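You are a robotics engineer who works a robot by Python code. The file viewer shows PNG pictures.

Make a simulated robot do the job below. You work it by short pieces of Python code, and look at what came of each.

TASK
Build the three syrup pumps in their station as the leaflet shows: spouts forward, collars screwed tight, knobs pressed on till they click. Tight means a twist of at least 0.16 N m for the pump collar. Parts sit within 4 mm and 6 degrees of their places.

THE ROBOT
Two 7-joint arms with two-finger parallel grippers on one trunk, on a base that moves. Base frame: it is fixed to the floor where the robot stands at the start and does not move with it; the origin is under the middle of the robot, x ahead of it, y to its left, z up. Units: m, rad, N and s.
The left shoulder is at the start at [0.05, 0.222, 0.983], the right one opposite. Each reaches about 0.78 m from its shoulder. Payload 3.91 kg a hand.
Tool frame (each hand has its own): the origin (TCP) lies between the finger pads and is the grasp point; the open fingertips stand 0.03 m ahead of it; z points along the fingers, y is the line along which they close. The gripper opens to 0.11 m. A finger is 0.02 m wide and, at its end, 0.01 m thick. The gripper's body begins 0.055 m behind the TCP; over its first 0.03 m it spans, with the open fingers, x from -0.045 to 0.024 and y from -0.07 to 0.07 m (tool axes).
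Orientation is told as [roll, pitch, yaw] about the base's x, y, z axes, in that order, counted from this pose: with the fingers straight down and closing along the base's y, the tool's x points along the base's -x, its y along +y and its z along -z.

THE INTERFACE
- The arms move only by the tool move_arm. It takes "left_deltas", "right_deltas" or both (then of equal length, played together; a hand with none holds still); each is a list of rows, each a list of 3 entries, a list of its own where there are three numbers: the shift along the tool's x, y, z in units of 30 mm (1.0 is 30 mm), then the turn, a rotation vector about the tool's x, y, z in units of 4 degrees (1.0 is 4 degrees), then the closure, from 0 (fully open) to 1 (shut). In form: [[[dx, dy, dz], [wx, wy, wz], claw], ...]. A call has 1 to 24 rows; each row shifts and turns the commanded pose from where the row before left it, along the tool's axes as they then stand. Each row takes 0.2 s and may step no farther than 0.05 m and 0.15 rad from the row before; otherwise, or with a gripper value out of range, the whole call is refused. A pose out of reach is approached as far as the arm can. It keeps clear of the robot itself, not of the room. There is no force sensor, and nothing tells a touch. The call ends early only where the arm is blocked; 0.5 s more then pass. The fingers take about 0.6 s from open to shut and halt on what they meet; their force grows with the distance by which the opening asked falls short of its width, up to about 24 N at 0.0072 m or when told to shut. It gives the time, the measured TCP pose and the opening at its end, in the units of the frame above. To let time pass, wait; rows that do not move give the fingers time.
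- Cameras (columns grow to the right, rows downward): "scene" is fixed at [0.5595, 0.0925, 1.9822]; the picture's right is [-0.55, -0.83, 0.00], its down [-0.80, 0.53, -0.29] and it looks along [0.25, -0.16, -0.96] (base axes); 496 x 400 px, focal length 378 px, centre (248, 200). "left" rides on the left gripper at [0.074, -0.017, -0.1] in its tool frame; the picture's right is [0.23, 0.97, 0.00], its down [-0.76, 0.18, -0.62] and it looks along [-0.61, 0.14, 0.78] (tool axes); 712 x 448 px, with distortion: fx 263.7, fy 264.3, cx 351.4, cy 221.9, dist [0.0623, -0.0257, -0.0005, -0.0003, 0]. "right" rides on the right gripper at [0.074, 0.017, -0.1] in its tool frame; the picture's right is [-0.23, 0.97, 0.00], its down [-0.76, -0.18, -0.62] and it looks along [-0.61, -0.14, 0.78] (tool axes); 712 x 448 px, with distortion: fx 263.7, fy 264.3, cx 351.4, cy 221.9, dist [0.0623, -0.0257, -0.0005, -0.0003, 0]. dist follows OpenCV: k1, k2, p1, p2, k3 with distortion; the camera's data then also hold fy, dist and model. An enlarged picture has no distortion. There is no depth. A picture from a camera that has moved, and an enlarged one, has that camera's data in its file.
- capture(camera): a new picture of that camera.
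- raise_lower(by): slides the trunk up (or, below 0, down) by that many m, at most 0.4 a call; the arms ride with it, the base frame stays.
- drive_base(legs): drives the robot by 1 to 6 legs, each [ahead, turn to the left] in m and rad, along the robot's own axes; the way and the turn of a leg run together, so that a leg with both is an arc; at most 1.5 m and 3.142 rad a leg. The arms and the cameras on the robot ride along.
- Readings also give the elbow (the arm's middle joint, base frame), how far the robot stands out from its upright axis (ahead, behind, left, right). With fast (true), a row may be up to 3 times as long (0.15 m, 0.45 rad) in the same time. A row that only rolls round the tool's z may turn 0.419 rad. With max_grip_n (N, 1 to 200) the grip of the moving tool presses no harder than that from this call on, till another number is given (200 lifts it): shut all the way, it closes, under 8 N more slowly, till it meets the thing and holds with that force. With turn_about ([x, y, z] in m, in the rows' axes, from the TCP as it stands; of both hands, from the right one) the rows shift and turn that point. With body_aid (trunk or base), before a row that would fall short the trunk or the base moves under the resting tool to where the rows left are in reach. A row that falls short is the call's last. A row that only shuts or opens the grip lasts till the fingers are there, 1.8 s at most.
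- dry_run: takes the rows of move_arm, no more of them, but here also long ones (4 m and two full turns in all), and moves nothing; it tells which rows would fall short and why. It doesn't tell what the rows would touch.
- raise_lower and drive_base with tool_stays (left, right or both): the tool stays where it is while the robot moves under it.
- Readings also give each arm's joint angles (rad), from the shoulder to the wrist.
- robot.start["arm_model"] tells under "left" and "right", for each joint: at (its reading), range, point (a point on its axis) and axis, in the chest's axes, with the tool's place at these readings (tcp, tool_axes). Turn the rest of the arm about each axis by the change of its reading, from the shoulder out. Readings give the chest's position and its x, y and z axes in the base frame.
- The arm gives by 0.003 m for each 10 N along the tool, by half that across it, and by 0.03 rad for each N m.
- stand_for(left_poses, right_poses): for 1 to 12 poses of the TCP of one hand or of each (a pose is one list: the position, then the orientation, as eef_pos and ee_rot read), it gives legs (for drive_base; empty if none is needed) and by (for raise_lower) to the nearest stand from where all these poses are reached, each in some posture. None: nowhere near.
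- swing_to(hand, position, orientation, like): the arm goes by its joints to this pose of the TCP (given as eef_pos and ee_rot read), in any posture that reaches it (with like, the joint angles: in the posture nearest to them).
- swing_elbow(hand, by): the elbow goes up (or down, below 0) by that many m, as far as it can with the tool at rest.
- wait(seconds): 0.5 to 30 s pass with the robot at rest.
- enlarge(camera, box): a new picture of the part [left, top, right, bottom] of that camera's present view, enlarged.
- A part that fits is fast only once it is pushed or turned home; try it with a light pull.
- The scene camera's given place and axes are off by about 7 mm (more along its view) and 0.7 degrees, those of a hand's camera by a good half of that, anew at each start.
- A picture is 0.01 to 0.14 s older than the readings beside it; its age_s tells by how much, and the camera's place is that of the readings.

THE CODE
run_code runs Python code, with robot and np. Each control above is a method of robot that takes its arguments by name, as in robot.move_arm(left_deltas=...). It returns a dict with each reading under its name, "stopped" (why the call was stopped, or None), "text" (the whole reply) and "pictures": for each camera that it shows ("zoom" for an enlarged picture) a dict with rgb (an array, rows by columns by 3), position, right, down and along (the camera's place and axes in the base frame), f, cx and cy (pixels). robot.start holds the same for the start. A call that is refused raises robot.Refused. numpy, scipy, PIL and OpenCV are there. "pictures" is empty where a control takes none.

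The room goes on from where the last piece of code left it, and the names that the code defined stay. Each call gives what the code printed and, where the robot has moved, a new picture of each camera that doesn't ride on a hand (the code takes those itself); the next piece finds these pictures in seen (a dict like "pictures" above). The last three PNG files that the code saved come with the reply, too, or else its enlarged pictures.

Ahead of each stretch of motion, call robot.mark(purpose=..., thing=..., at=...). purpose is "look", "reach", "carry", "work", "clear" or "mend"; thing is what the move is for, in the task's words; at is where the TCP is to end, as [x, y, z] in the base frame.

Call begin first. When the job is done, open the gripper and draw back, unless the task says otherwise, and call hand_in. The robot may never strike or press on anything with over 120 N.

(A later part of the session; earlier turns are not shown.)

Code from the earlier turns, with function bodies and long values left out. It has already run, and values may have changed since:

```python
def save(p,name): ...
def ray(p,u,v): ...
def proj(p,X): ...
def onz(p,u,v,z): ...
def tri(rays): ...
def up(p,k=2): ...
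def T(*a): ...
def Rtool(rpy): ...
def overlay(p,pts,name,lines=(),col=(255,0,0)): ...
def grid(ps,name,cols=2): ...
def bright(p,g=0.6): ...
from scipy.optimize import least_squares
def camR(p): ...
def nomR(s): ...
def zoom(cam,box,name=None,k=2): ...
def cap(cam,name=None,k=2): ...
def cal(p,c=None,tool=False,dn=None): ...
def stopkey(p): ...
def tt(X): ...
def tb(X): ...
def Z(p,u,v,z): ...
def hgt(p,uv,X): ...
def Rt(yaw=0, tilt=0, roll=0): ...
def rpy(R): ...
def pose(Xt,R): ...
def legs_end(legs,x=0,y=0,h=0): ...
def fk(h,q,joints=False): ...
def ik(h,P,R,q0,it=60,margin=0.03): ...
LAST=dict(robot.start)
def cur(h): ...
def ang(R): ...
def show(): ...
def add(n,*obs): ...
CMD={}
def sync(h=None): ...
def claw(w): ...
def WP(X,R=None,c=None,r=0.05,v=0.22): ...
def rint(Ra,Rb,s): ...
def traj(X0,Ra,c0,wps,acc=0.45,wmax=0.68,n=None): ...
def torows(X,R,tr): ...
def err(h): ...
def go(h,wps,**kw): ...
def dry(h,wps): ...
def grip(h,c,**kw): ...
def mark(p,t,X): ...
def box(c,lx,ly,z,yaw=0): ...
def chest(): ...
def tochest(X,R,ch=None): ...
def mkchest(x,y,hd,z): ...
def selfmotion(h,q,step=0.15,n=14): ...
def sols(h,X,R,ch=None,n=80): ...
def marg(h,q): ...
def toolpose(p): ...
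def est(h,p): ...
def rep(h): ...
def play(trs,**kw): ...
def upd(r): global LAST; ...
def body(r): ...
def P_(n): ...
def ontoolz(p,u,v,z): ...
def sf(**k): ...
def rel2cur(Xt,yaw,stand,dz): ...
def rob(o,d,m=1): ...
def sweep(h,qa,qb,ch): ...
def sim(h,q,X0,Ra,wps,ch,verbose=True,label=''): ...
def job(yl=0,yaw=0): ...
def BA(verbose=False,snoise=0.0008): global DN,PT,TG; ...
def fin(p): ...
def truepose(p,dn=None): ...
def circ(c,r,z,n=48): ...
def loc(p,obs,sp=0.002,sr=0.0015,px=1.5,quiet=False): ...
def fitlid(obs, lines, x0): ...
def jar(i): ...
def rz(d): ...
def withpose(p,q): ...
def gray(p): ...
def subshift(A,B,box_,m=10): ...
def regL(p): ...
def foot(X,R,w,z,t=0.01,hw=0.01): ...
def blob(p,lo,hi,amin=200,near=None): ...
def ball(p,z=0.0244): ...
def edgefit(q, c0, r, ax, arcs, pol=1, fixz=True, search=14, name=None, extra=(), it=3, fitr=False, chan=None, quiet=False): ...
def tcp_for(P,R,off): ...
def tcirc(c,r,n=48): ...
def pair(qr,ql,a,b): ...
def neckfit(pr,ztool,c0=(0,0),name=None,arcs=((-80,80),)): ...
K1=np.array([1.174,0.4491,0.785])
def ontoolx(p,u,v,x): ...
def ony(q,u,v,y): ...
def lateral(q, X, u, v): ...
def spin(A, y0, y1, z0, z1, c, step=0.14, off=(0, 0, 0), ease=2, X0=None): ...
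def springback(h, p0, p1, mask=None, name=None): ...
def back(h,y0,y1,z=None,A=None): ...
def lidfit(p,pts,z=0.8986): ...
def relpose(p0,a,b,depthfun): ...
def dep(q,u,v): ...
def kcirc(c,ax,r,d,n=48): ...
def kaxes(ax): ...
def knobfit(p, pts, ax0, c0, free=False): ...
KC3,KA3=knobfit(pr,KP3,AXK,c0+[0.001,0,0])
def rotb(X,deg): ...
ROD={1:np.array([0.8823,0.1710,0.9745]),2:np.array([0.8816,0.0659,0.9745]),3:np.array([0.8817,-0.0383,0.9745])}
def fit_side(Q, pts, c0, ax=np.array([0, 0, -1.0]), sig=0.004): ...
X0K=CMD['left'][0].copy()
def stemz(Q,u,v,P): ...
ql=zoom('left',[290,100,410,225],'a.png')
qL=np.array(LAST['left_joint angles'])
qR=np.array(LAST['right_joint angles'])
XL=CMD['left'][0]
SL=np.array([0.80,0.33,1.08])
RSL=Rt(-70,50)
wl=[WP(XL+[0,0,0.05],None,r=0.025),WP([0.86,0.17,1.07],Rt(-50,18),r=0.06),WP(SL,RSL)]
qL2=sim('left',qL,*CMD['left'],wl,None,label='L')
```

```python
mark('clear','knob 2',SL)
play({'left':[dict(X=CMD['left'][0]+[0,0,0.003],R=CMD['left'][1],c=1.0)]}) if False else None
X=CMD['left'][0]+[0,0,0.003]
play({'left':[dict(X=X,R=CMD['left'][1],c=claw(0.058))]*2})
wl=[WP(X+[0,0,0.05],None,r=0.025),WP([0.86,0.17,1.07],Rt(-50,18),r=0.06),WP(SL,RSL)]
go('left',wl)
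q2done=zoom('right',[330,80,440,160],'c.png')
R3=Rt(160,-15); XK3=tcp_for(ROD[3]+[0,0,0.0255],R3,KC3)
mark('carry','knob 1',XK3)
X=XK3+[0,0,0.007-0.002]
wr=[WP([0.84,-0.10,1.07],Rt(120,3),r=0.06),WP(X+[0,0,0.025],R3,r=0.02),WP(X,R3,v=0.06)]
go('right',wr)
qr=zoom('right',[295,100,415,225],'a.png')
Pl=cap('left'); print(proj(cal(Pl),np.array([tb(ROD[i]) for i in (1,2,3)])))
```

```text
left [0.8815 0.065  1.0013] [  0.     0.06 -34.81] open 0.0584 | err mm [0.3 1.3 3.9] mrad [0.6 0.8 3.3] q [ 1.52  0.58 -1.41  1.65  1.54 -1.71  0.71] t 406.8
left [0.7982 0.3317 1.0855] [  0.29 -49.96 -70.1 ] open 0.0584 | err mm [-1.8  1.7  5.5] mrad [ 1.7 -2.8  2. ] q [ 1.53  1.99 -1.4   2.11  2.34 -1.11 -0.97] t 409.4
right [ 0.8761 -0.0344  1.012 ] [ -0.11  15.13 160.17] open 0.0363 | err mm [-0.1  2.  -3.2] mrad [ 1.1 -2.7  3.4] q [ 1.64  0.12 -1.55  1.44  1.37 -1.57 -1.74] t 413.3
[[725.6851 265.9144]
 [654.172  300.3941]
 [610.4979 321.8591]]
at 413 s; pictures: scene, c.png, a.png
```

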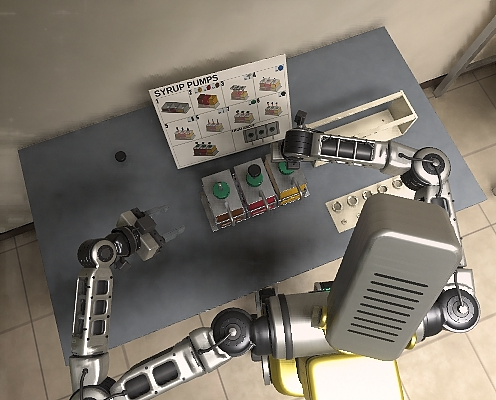

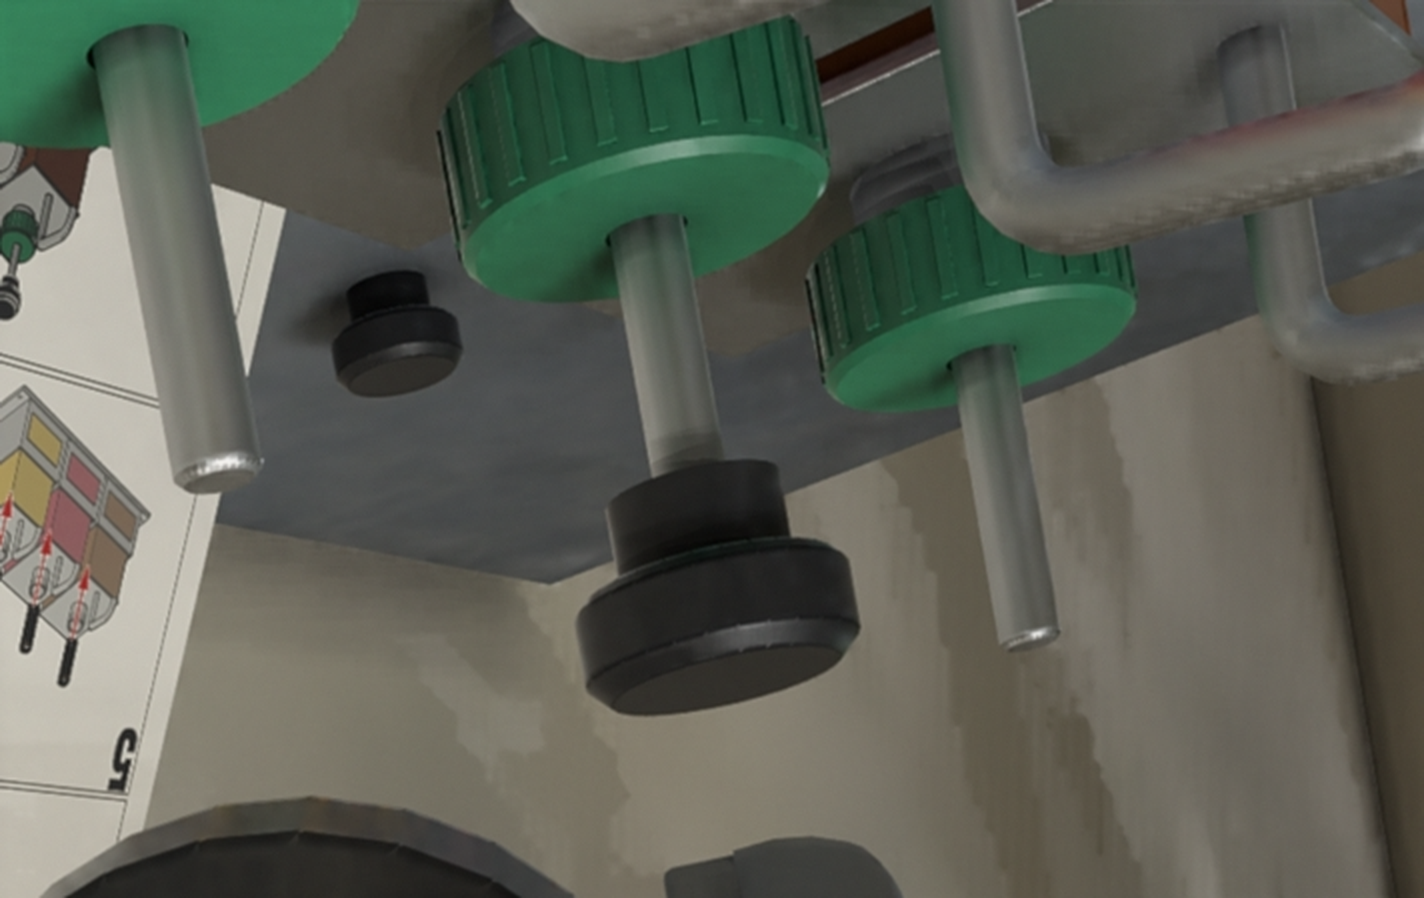

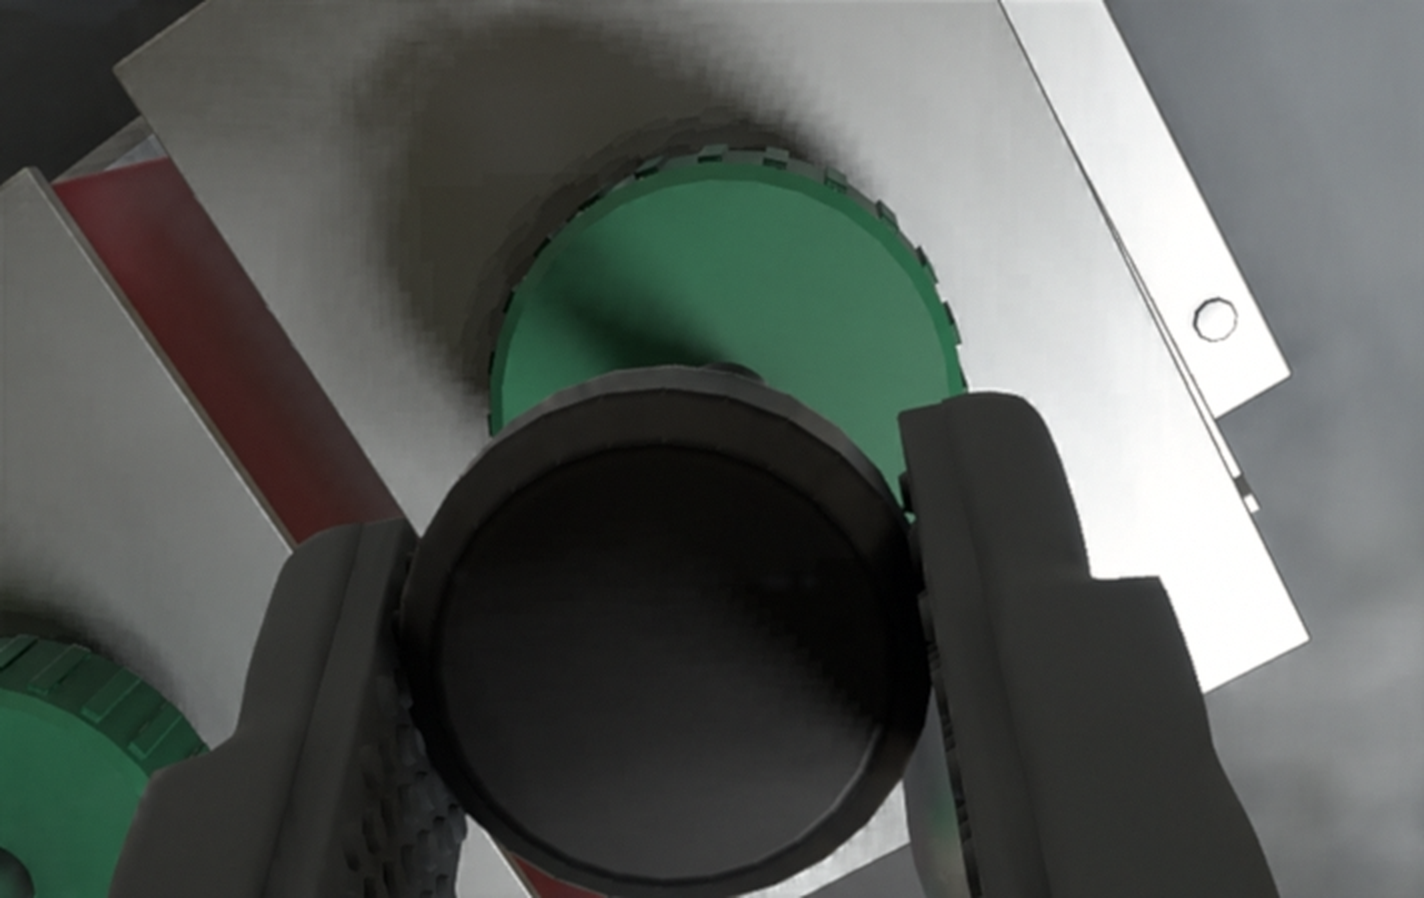

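```python
ql=zoom('left',[265,120,355,195],'b.png')
print(truepose(qr)[0],truepose(ql)[0])
```

```text
[ 0.8752 -0.0341  1.0132] [0.8002 0.3304 1.0855]
at 413 s; pictures: b.png
```

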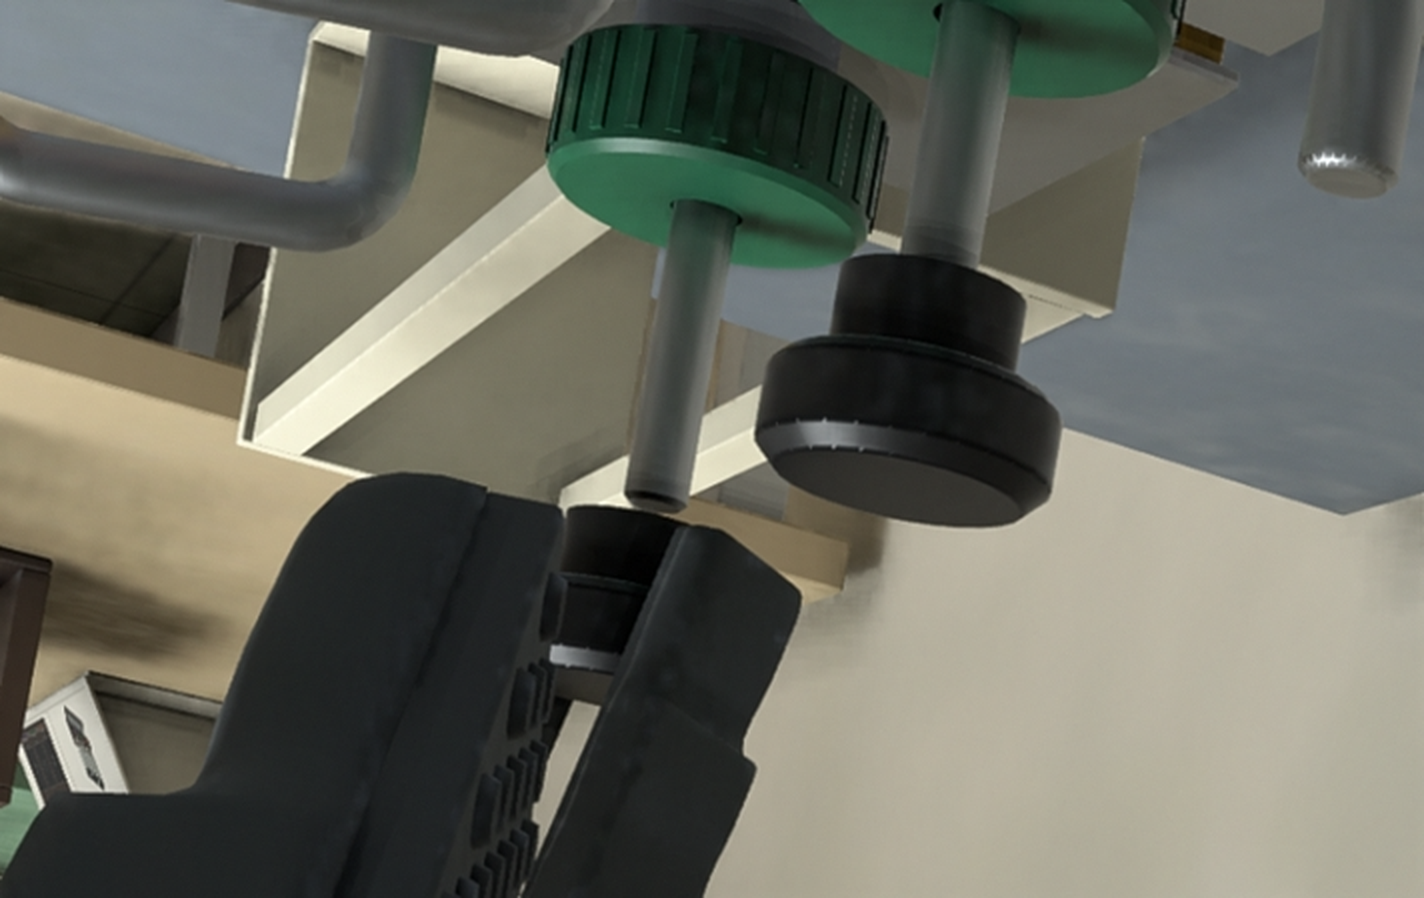

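```python
QLs=loc(ql,[(ROD[3],657,501),(ROD[1],1348,178),(ROD[3]-[0,0,0.046],704,214),(ROD[2]-[0,0,0.046],976,18)],px=3)
Xr,Rr=truepose(qr)
def wr_(P): return Xr+tt(Rr@np.array(P))
c=wr_(KC3); ax=tt(Rr@KA3); print('knob top',c,'axis',ax,'stem',c+ax*0.0255)
def kn(c,ax): return [[tb(P) for P in kcirc(c,ax,r,d)] for r,d in [(0.016,0),(0.019,0.003),(0.019,0.0125),(0.012,0.0125),(0.012,0.0255)]]
L=kn(c,ax)+kn(ROD[2]+[0,0,0.0135],[0,0,-1])+[[tb(P) for P in kcirc(ROD[3],[0,0,-1],0.0049,d)] for d in (0.001,0.046)]+[[tb(P) for P in kcirc(ROD[3],[0,0,-1],0.0235,0.046)]]
overlay(QLs,[],'b.png',L)
overlay(cal(qr),[],'a.png',L)
```

```text
loc left TCP [0.7996 0.3308 1.0836] [  0.32 -50.04 -70.25] shift mm [-0.6  0.4 -2. ] mrad [ 0.1 -0.1 -0.1] res px [-2.7  0.9 -0.7 -2.   1.  -1.9  2.3  2.8]
knob top [ 0.8807 -0.0359  1.003 ] axis [-0.0021  0.0036 -1.    ] stem [ 0.8806 -0.0358  0.9775]
at 413 s; pictures: b.png, a.png
```

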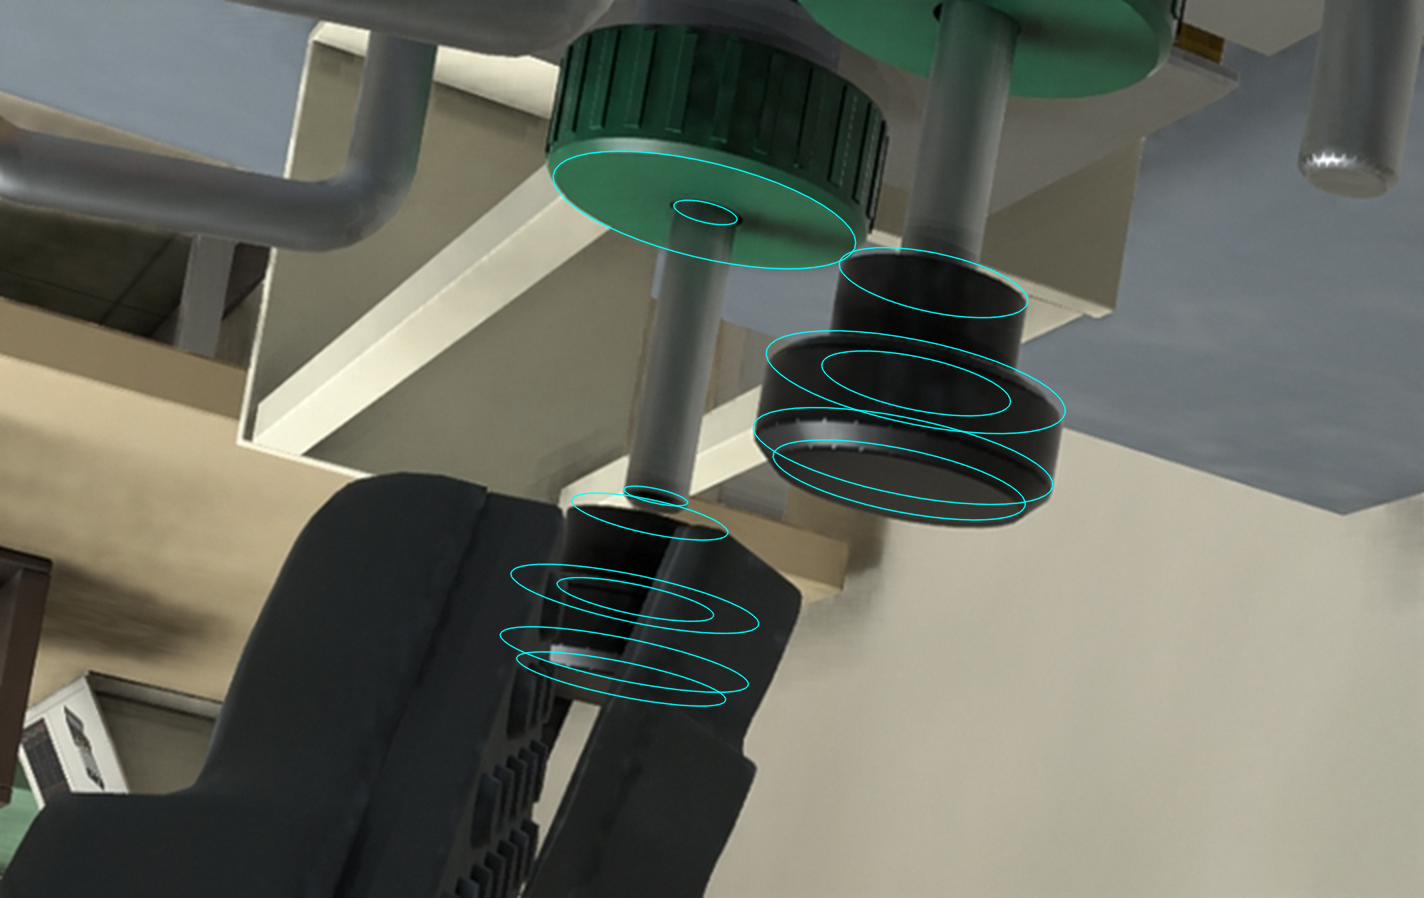

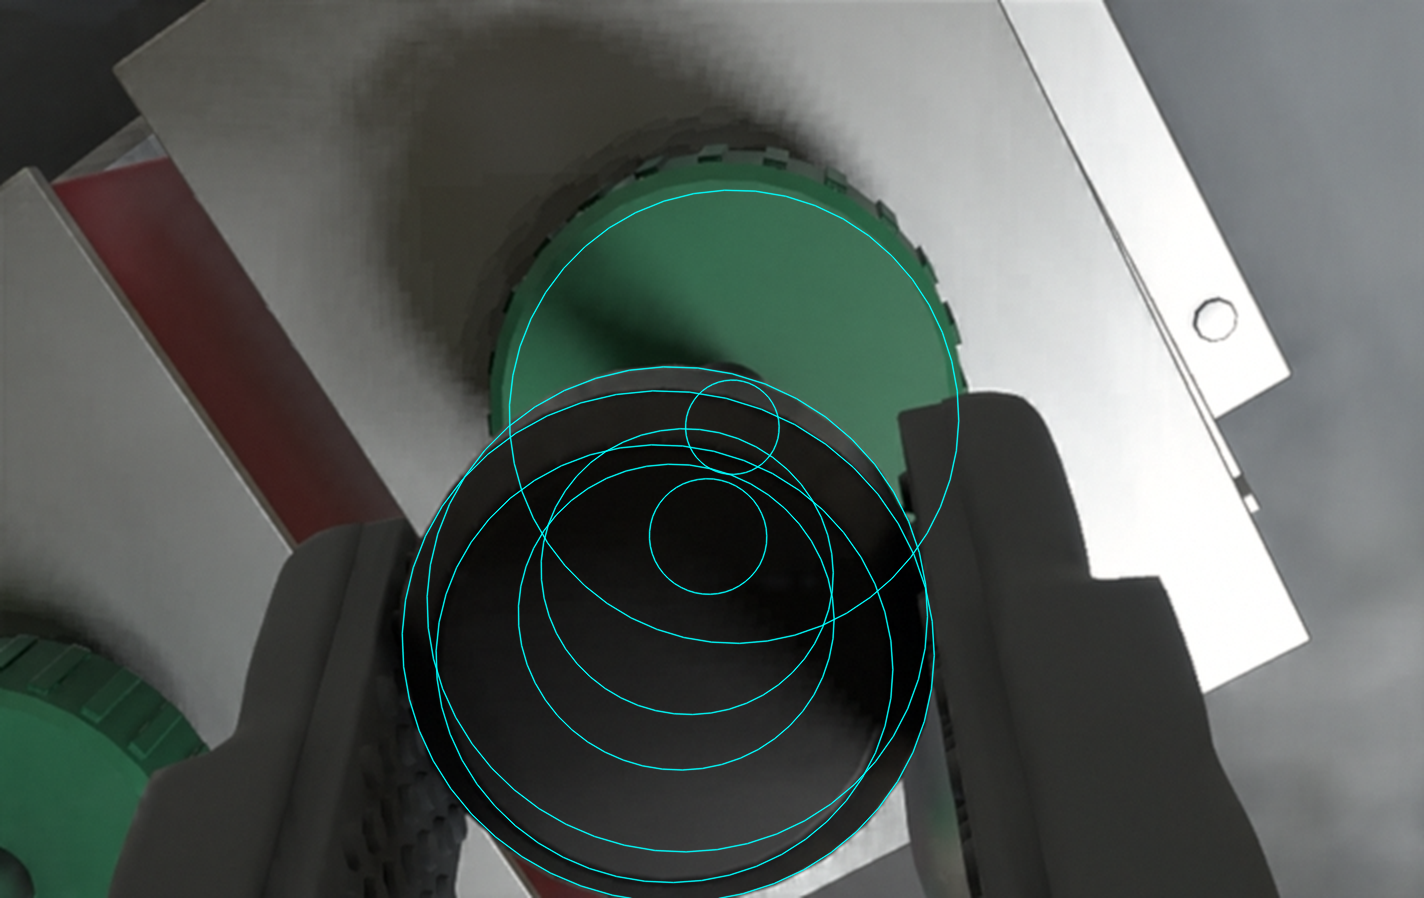

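```python
Qr=cal(qr)
Pc=ROD[3]-[0,0,0.046]; Ps=c+ax*0.0255
u0=proj(Qr,np.array([tb(Pc)]))[0]; s0=proj(QLs,np.array([tb(Ps)]))[0]; print(u0,s0)
def res(x):
    return np.concatenate([(proj(Qr,np.array([tb(Pc-x)]))[0]-u0-[-7,-11])/2,(proj(QLs,np.array([tb(Ps+x)]))[0]-s0-[-5,13])/2])
s=least_squares(res,np.zeros(3),x_scale=1e-3); print(s.x*1000,s.fun); print('stem - rod',(Ps+s.x-ROD[3])*1000)
print('rod px',proj(QLs,np.array([tb(ROD[3])])))
```

```text
[731.8048 427.203 ] [649.589  516.5628]
[-0.8287 -0.2669  2.1902] [ 0.8211  0.7013 -1.5533 -0.1228]
stem - rod [-1.8943  2.2232  5.1765]
rod px [[654.3238 501.8963]]
at 413 s; pictures: none, as the robot has not moved
```

```python
X=CMD['right'][0]+np.array([0.0017,-0.0019,-0.0033])
go('right',[WP(X,v=0.03)])
qr=zoom('right',[295,100,415,225],'a.png')
ql=zoom('left',[265,120,355,195],'b.png')
print(truepose(qr)[0],truepose(ql)[0])
```

```text
right [ 0.8774 -0.036   1.0112] [ -0.11  15.01 160.11] open 0.0363 | err mm [-0.5  2.3 -0.7] mrad [ 1.7 -0.8  2.4] q [ 1.63  0.12 -1.55  1.44  1.37 -1.56 -1.74] t 413.9
[ 0.876  -0.0373  1.0107] [0.8003 0.3305 1.0855]
at 414 s; pictures: scene, a.png, b.png
```

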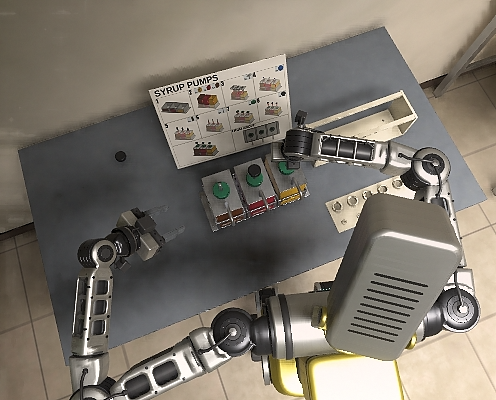

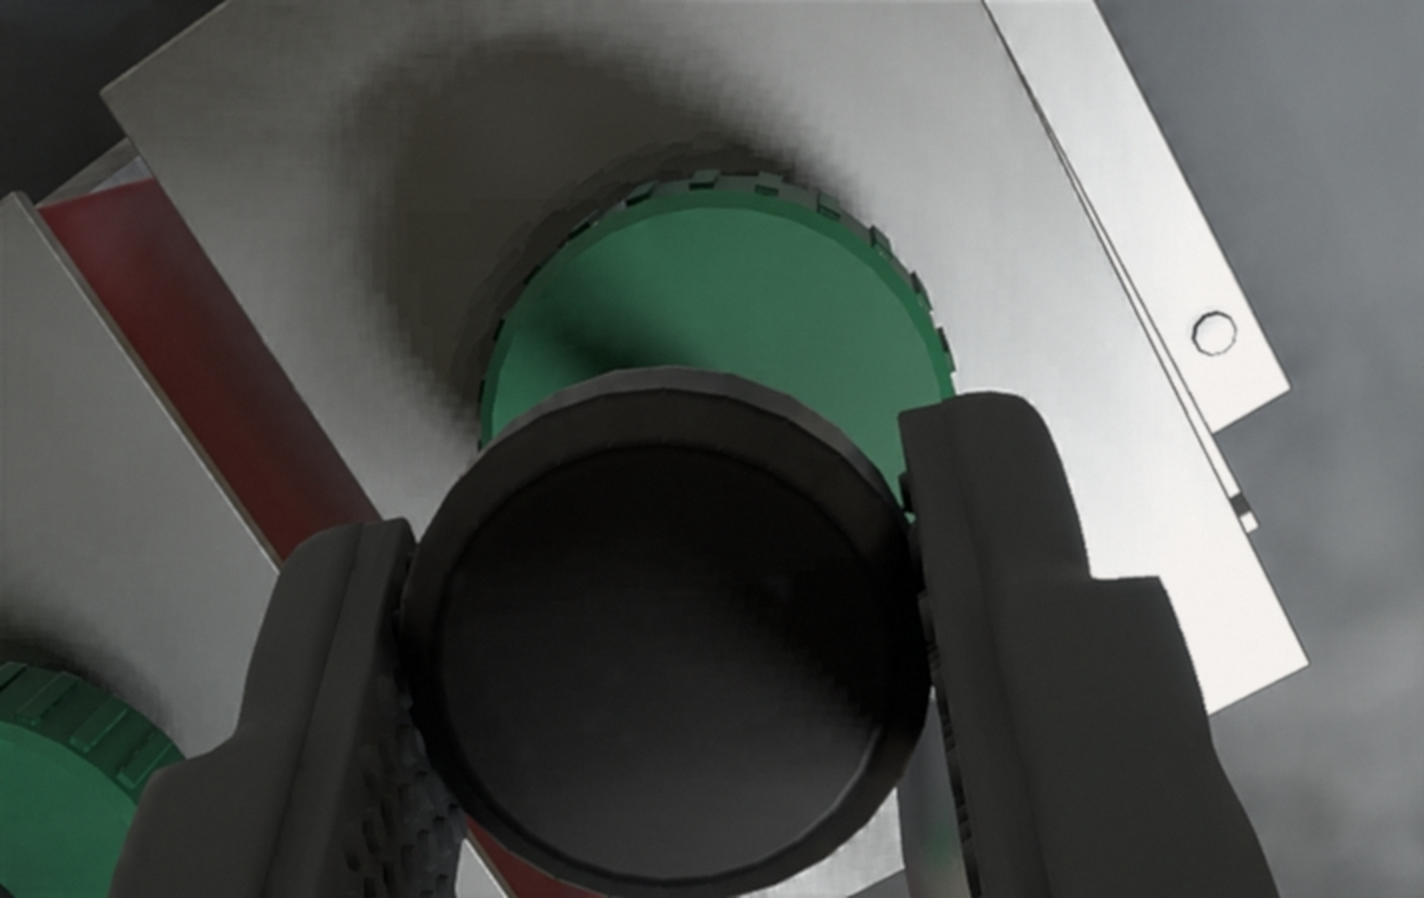

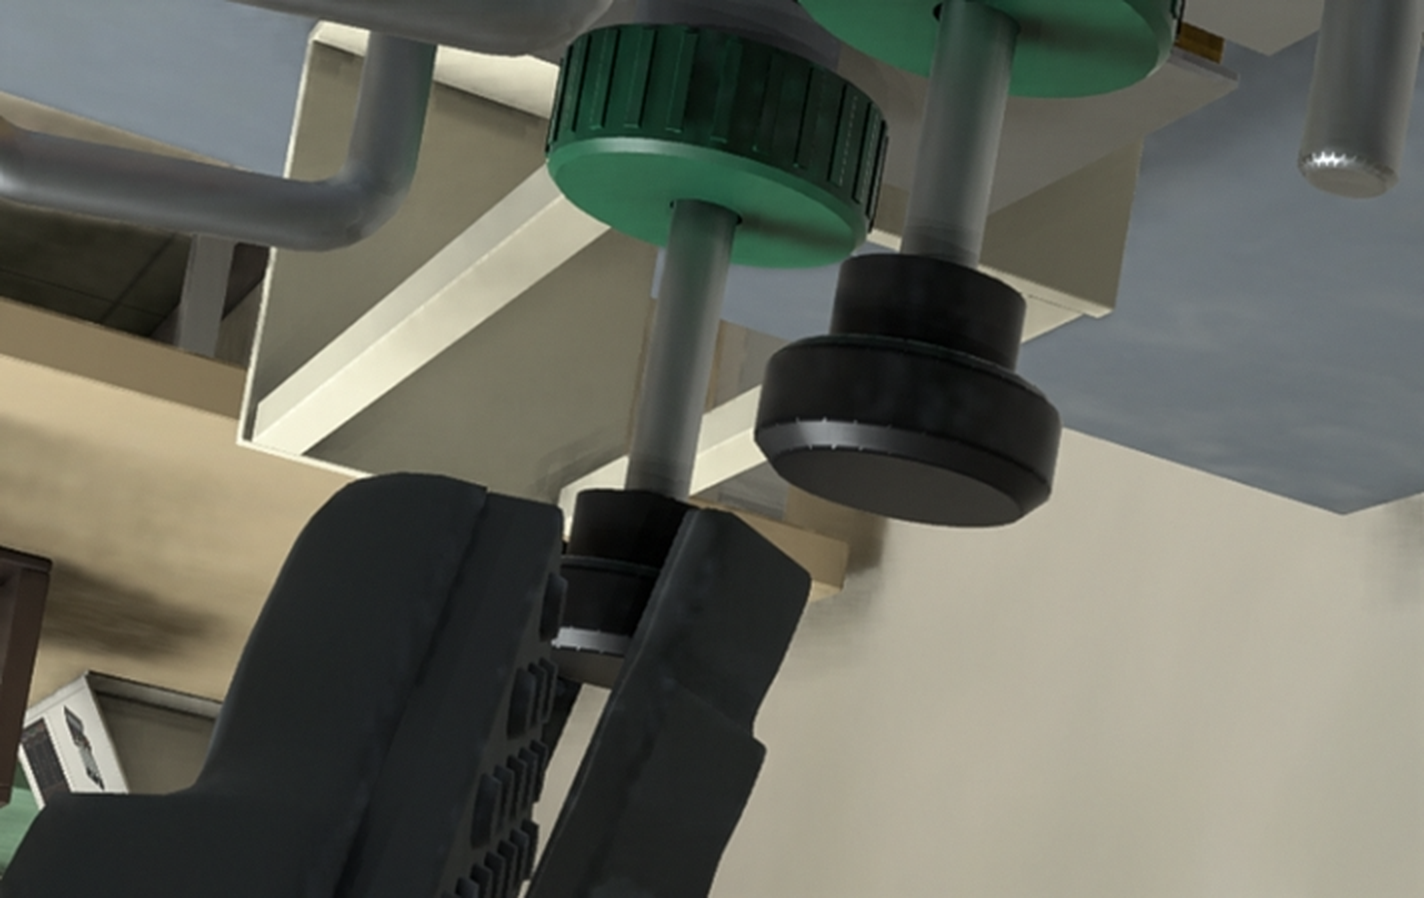

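```python
def res(x):
    return np.concatenate([(proj(Qr,np.array([tb(Pc-x)]))[0]-u0-[-7-6,-11+27])/2,(proj(QLs,np.array([tb(Ps+x)]))[0]-s0-[-5+10,13-17])/2])
s=least_squares(res,np.zeros(3),x_scale=1e-3); print(s.x*1000,s.fun); print('stem - rod',(Ps+s.x-ROD[3])*1000)
L=kn(c+s.x,ax)+[[tb(P) for P in kcirc(ROD[3],[0,0,-1],0.0049,d)] for d in (0.001,0.046)]
q=dict(QLs); q['rgb']=ql['rgb']; overlay(q,[],'b.png',L)
```

```text
[ 0.7285 -1.8035 -1.1369] [ 0.7735  0.6585 -1.4836 -0.1083]
stem - rod [-0.337   0.6865  1.8495]
at 414 s; pictures: b.png
```

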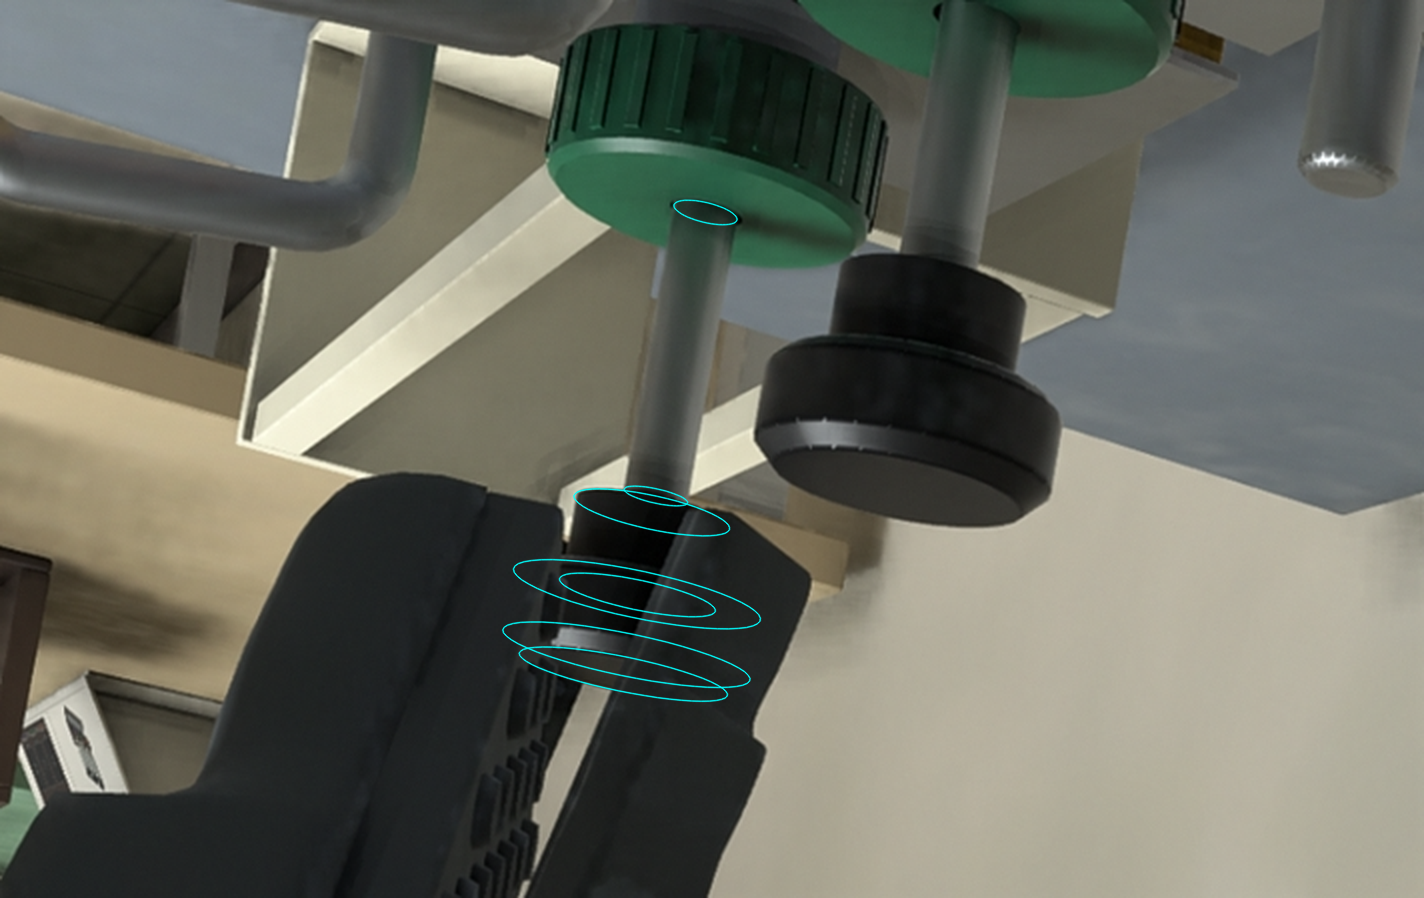

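```python
X0K=CMD['right'][0]+[0.0003,-0.0006,0]
z0=cur('right')[0][2]; e0=z0-CMD['right'][0][2]
mark('work','knob 1',X0K-[0,0,0.014])
go('right',[WP(X0K-[0,0,0.010],v=0.025)])
give=cur('right')[0][2]-CMD['right'][0][2]-e0; print('give',give)
if give<0.0035:
    go('right',[WP(X0K-[0,0,0.0235],v=0.025)])
    print('give',cur('right')[0][2]-CMD['right'][0][2]-e0,'down',z0-cur('right')[0][2])
qr=zoom('right',[295,100,415,225],'a.png')
ql=zoom('left',[265,120,355,195],'b.png')
print(truepose(qr)[0],truepose(ql)[0])
```

```text
right [ 0.8786 -0.0369  1.0008] [ -0.11  15.01 160.11] open 0.0363 | err mm [ 0.4  2.1 -1.1] mrad [ 1.7 -0.8  2.4] q [ 1.61  0.12 -1.56  1.44  1.35 -1.54 -1.74] t 414.7
give -0.000400000000000178
right [ 0.8767 -0.0373  0.9982] [ -0.34  15.76 159.88] open 0.0363 | err mm [-1.5  1.7  9.8] mrad [  0.9 -14.4  -0.5] q [ 1.62  0.12 -1.58  1.44  1.35 -1.52 -1.72] t 415.8
give 0.010499999999999954 down 0.013000000000000012
[ 0.877  -0.037   0.9979] [0.8003 0.3317 1.0839]
at 416 s; pictures: scene, a.png, b.png
```

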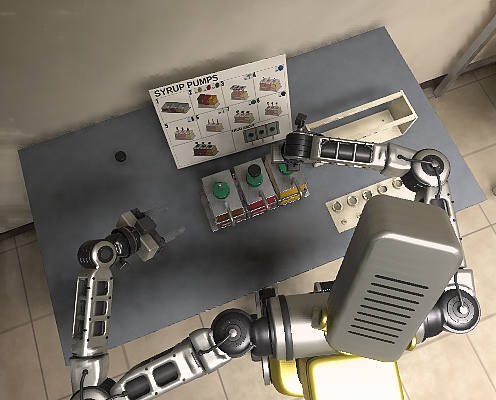

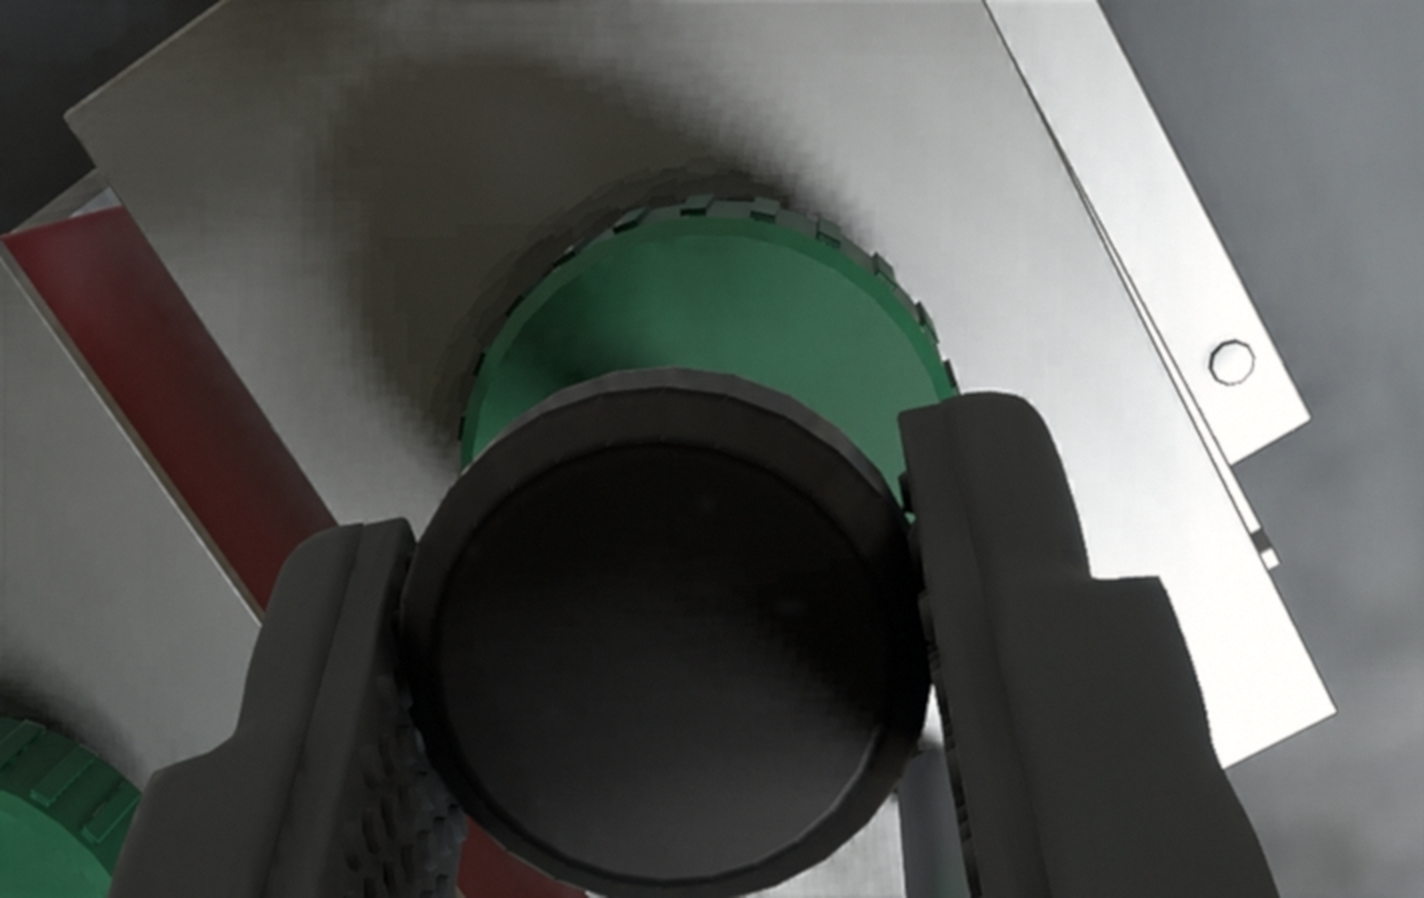

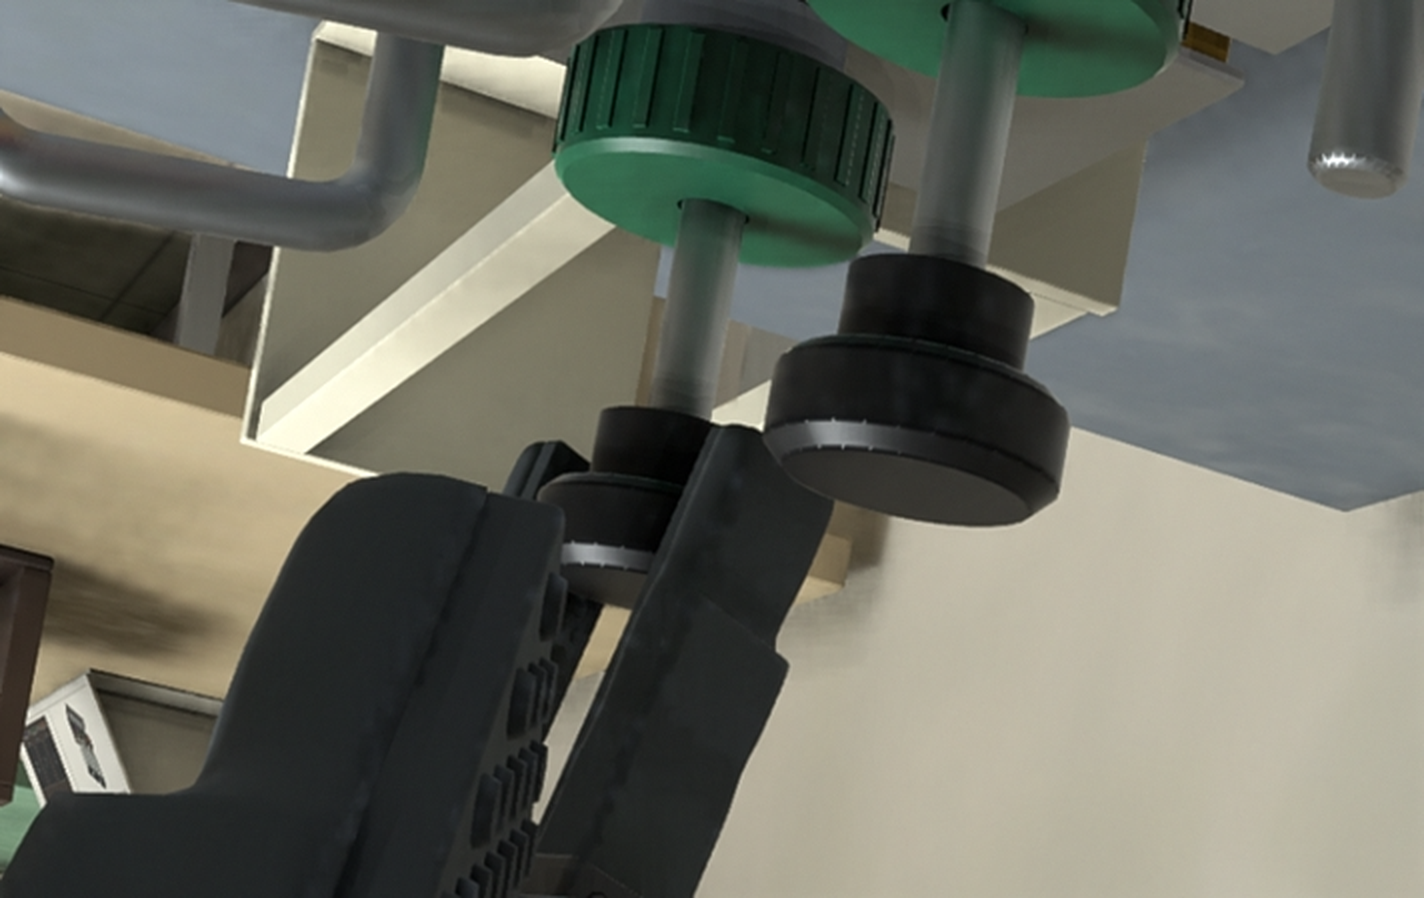

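```python
ql_seat3=ql
go('right',[WP(X0K+[0,0,0.003],v=0.04)])
qr=zoom('right',[295,100,415,225],'a.png')
ql=zoom('left',[265,120,355,195],'b.png')
print(truepose(qr)[0],truepose(ql)[0])
```

```text
right [ 0.8788 -0.0385  1.014 ] [ -0.17  15.01 160.  ] open 0.0363 | err mm [ 0.6  0.5 -0.9] mrad [ 2.7 -1.2  0.7] q [ 1.64  0.12 -1.56  1.43  1.38 -1.56 -1.74] t 416.9
[ 0.8762 -0.0392  1.0127] [0.8    0.3305 1.0851]
at 417 s; pictures: scene, a.png, b.png
```

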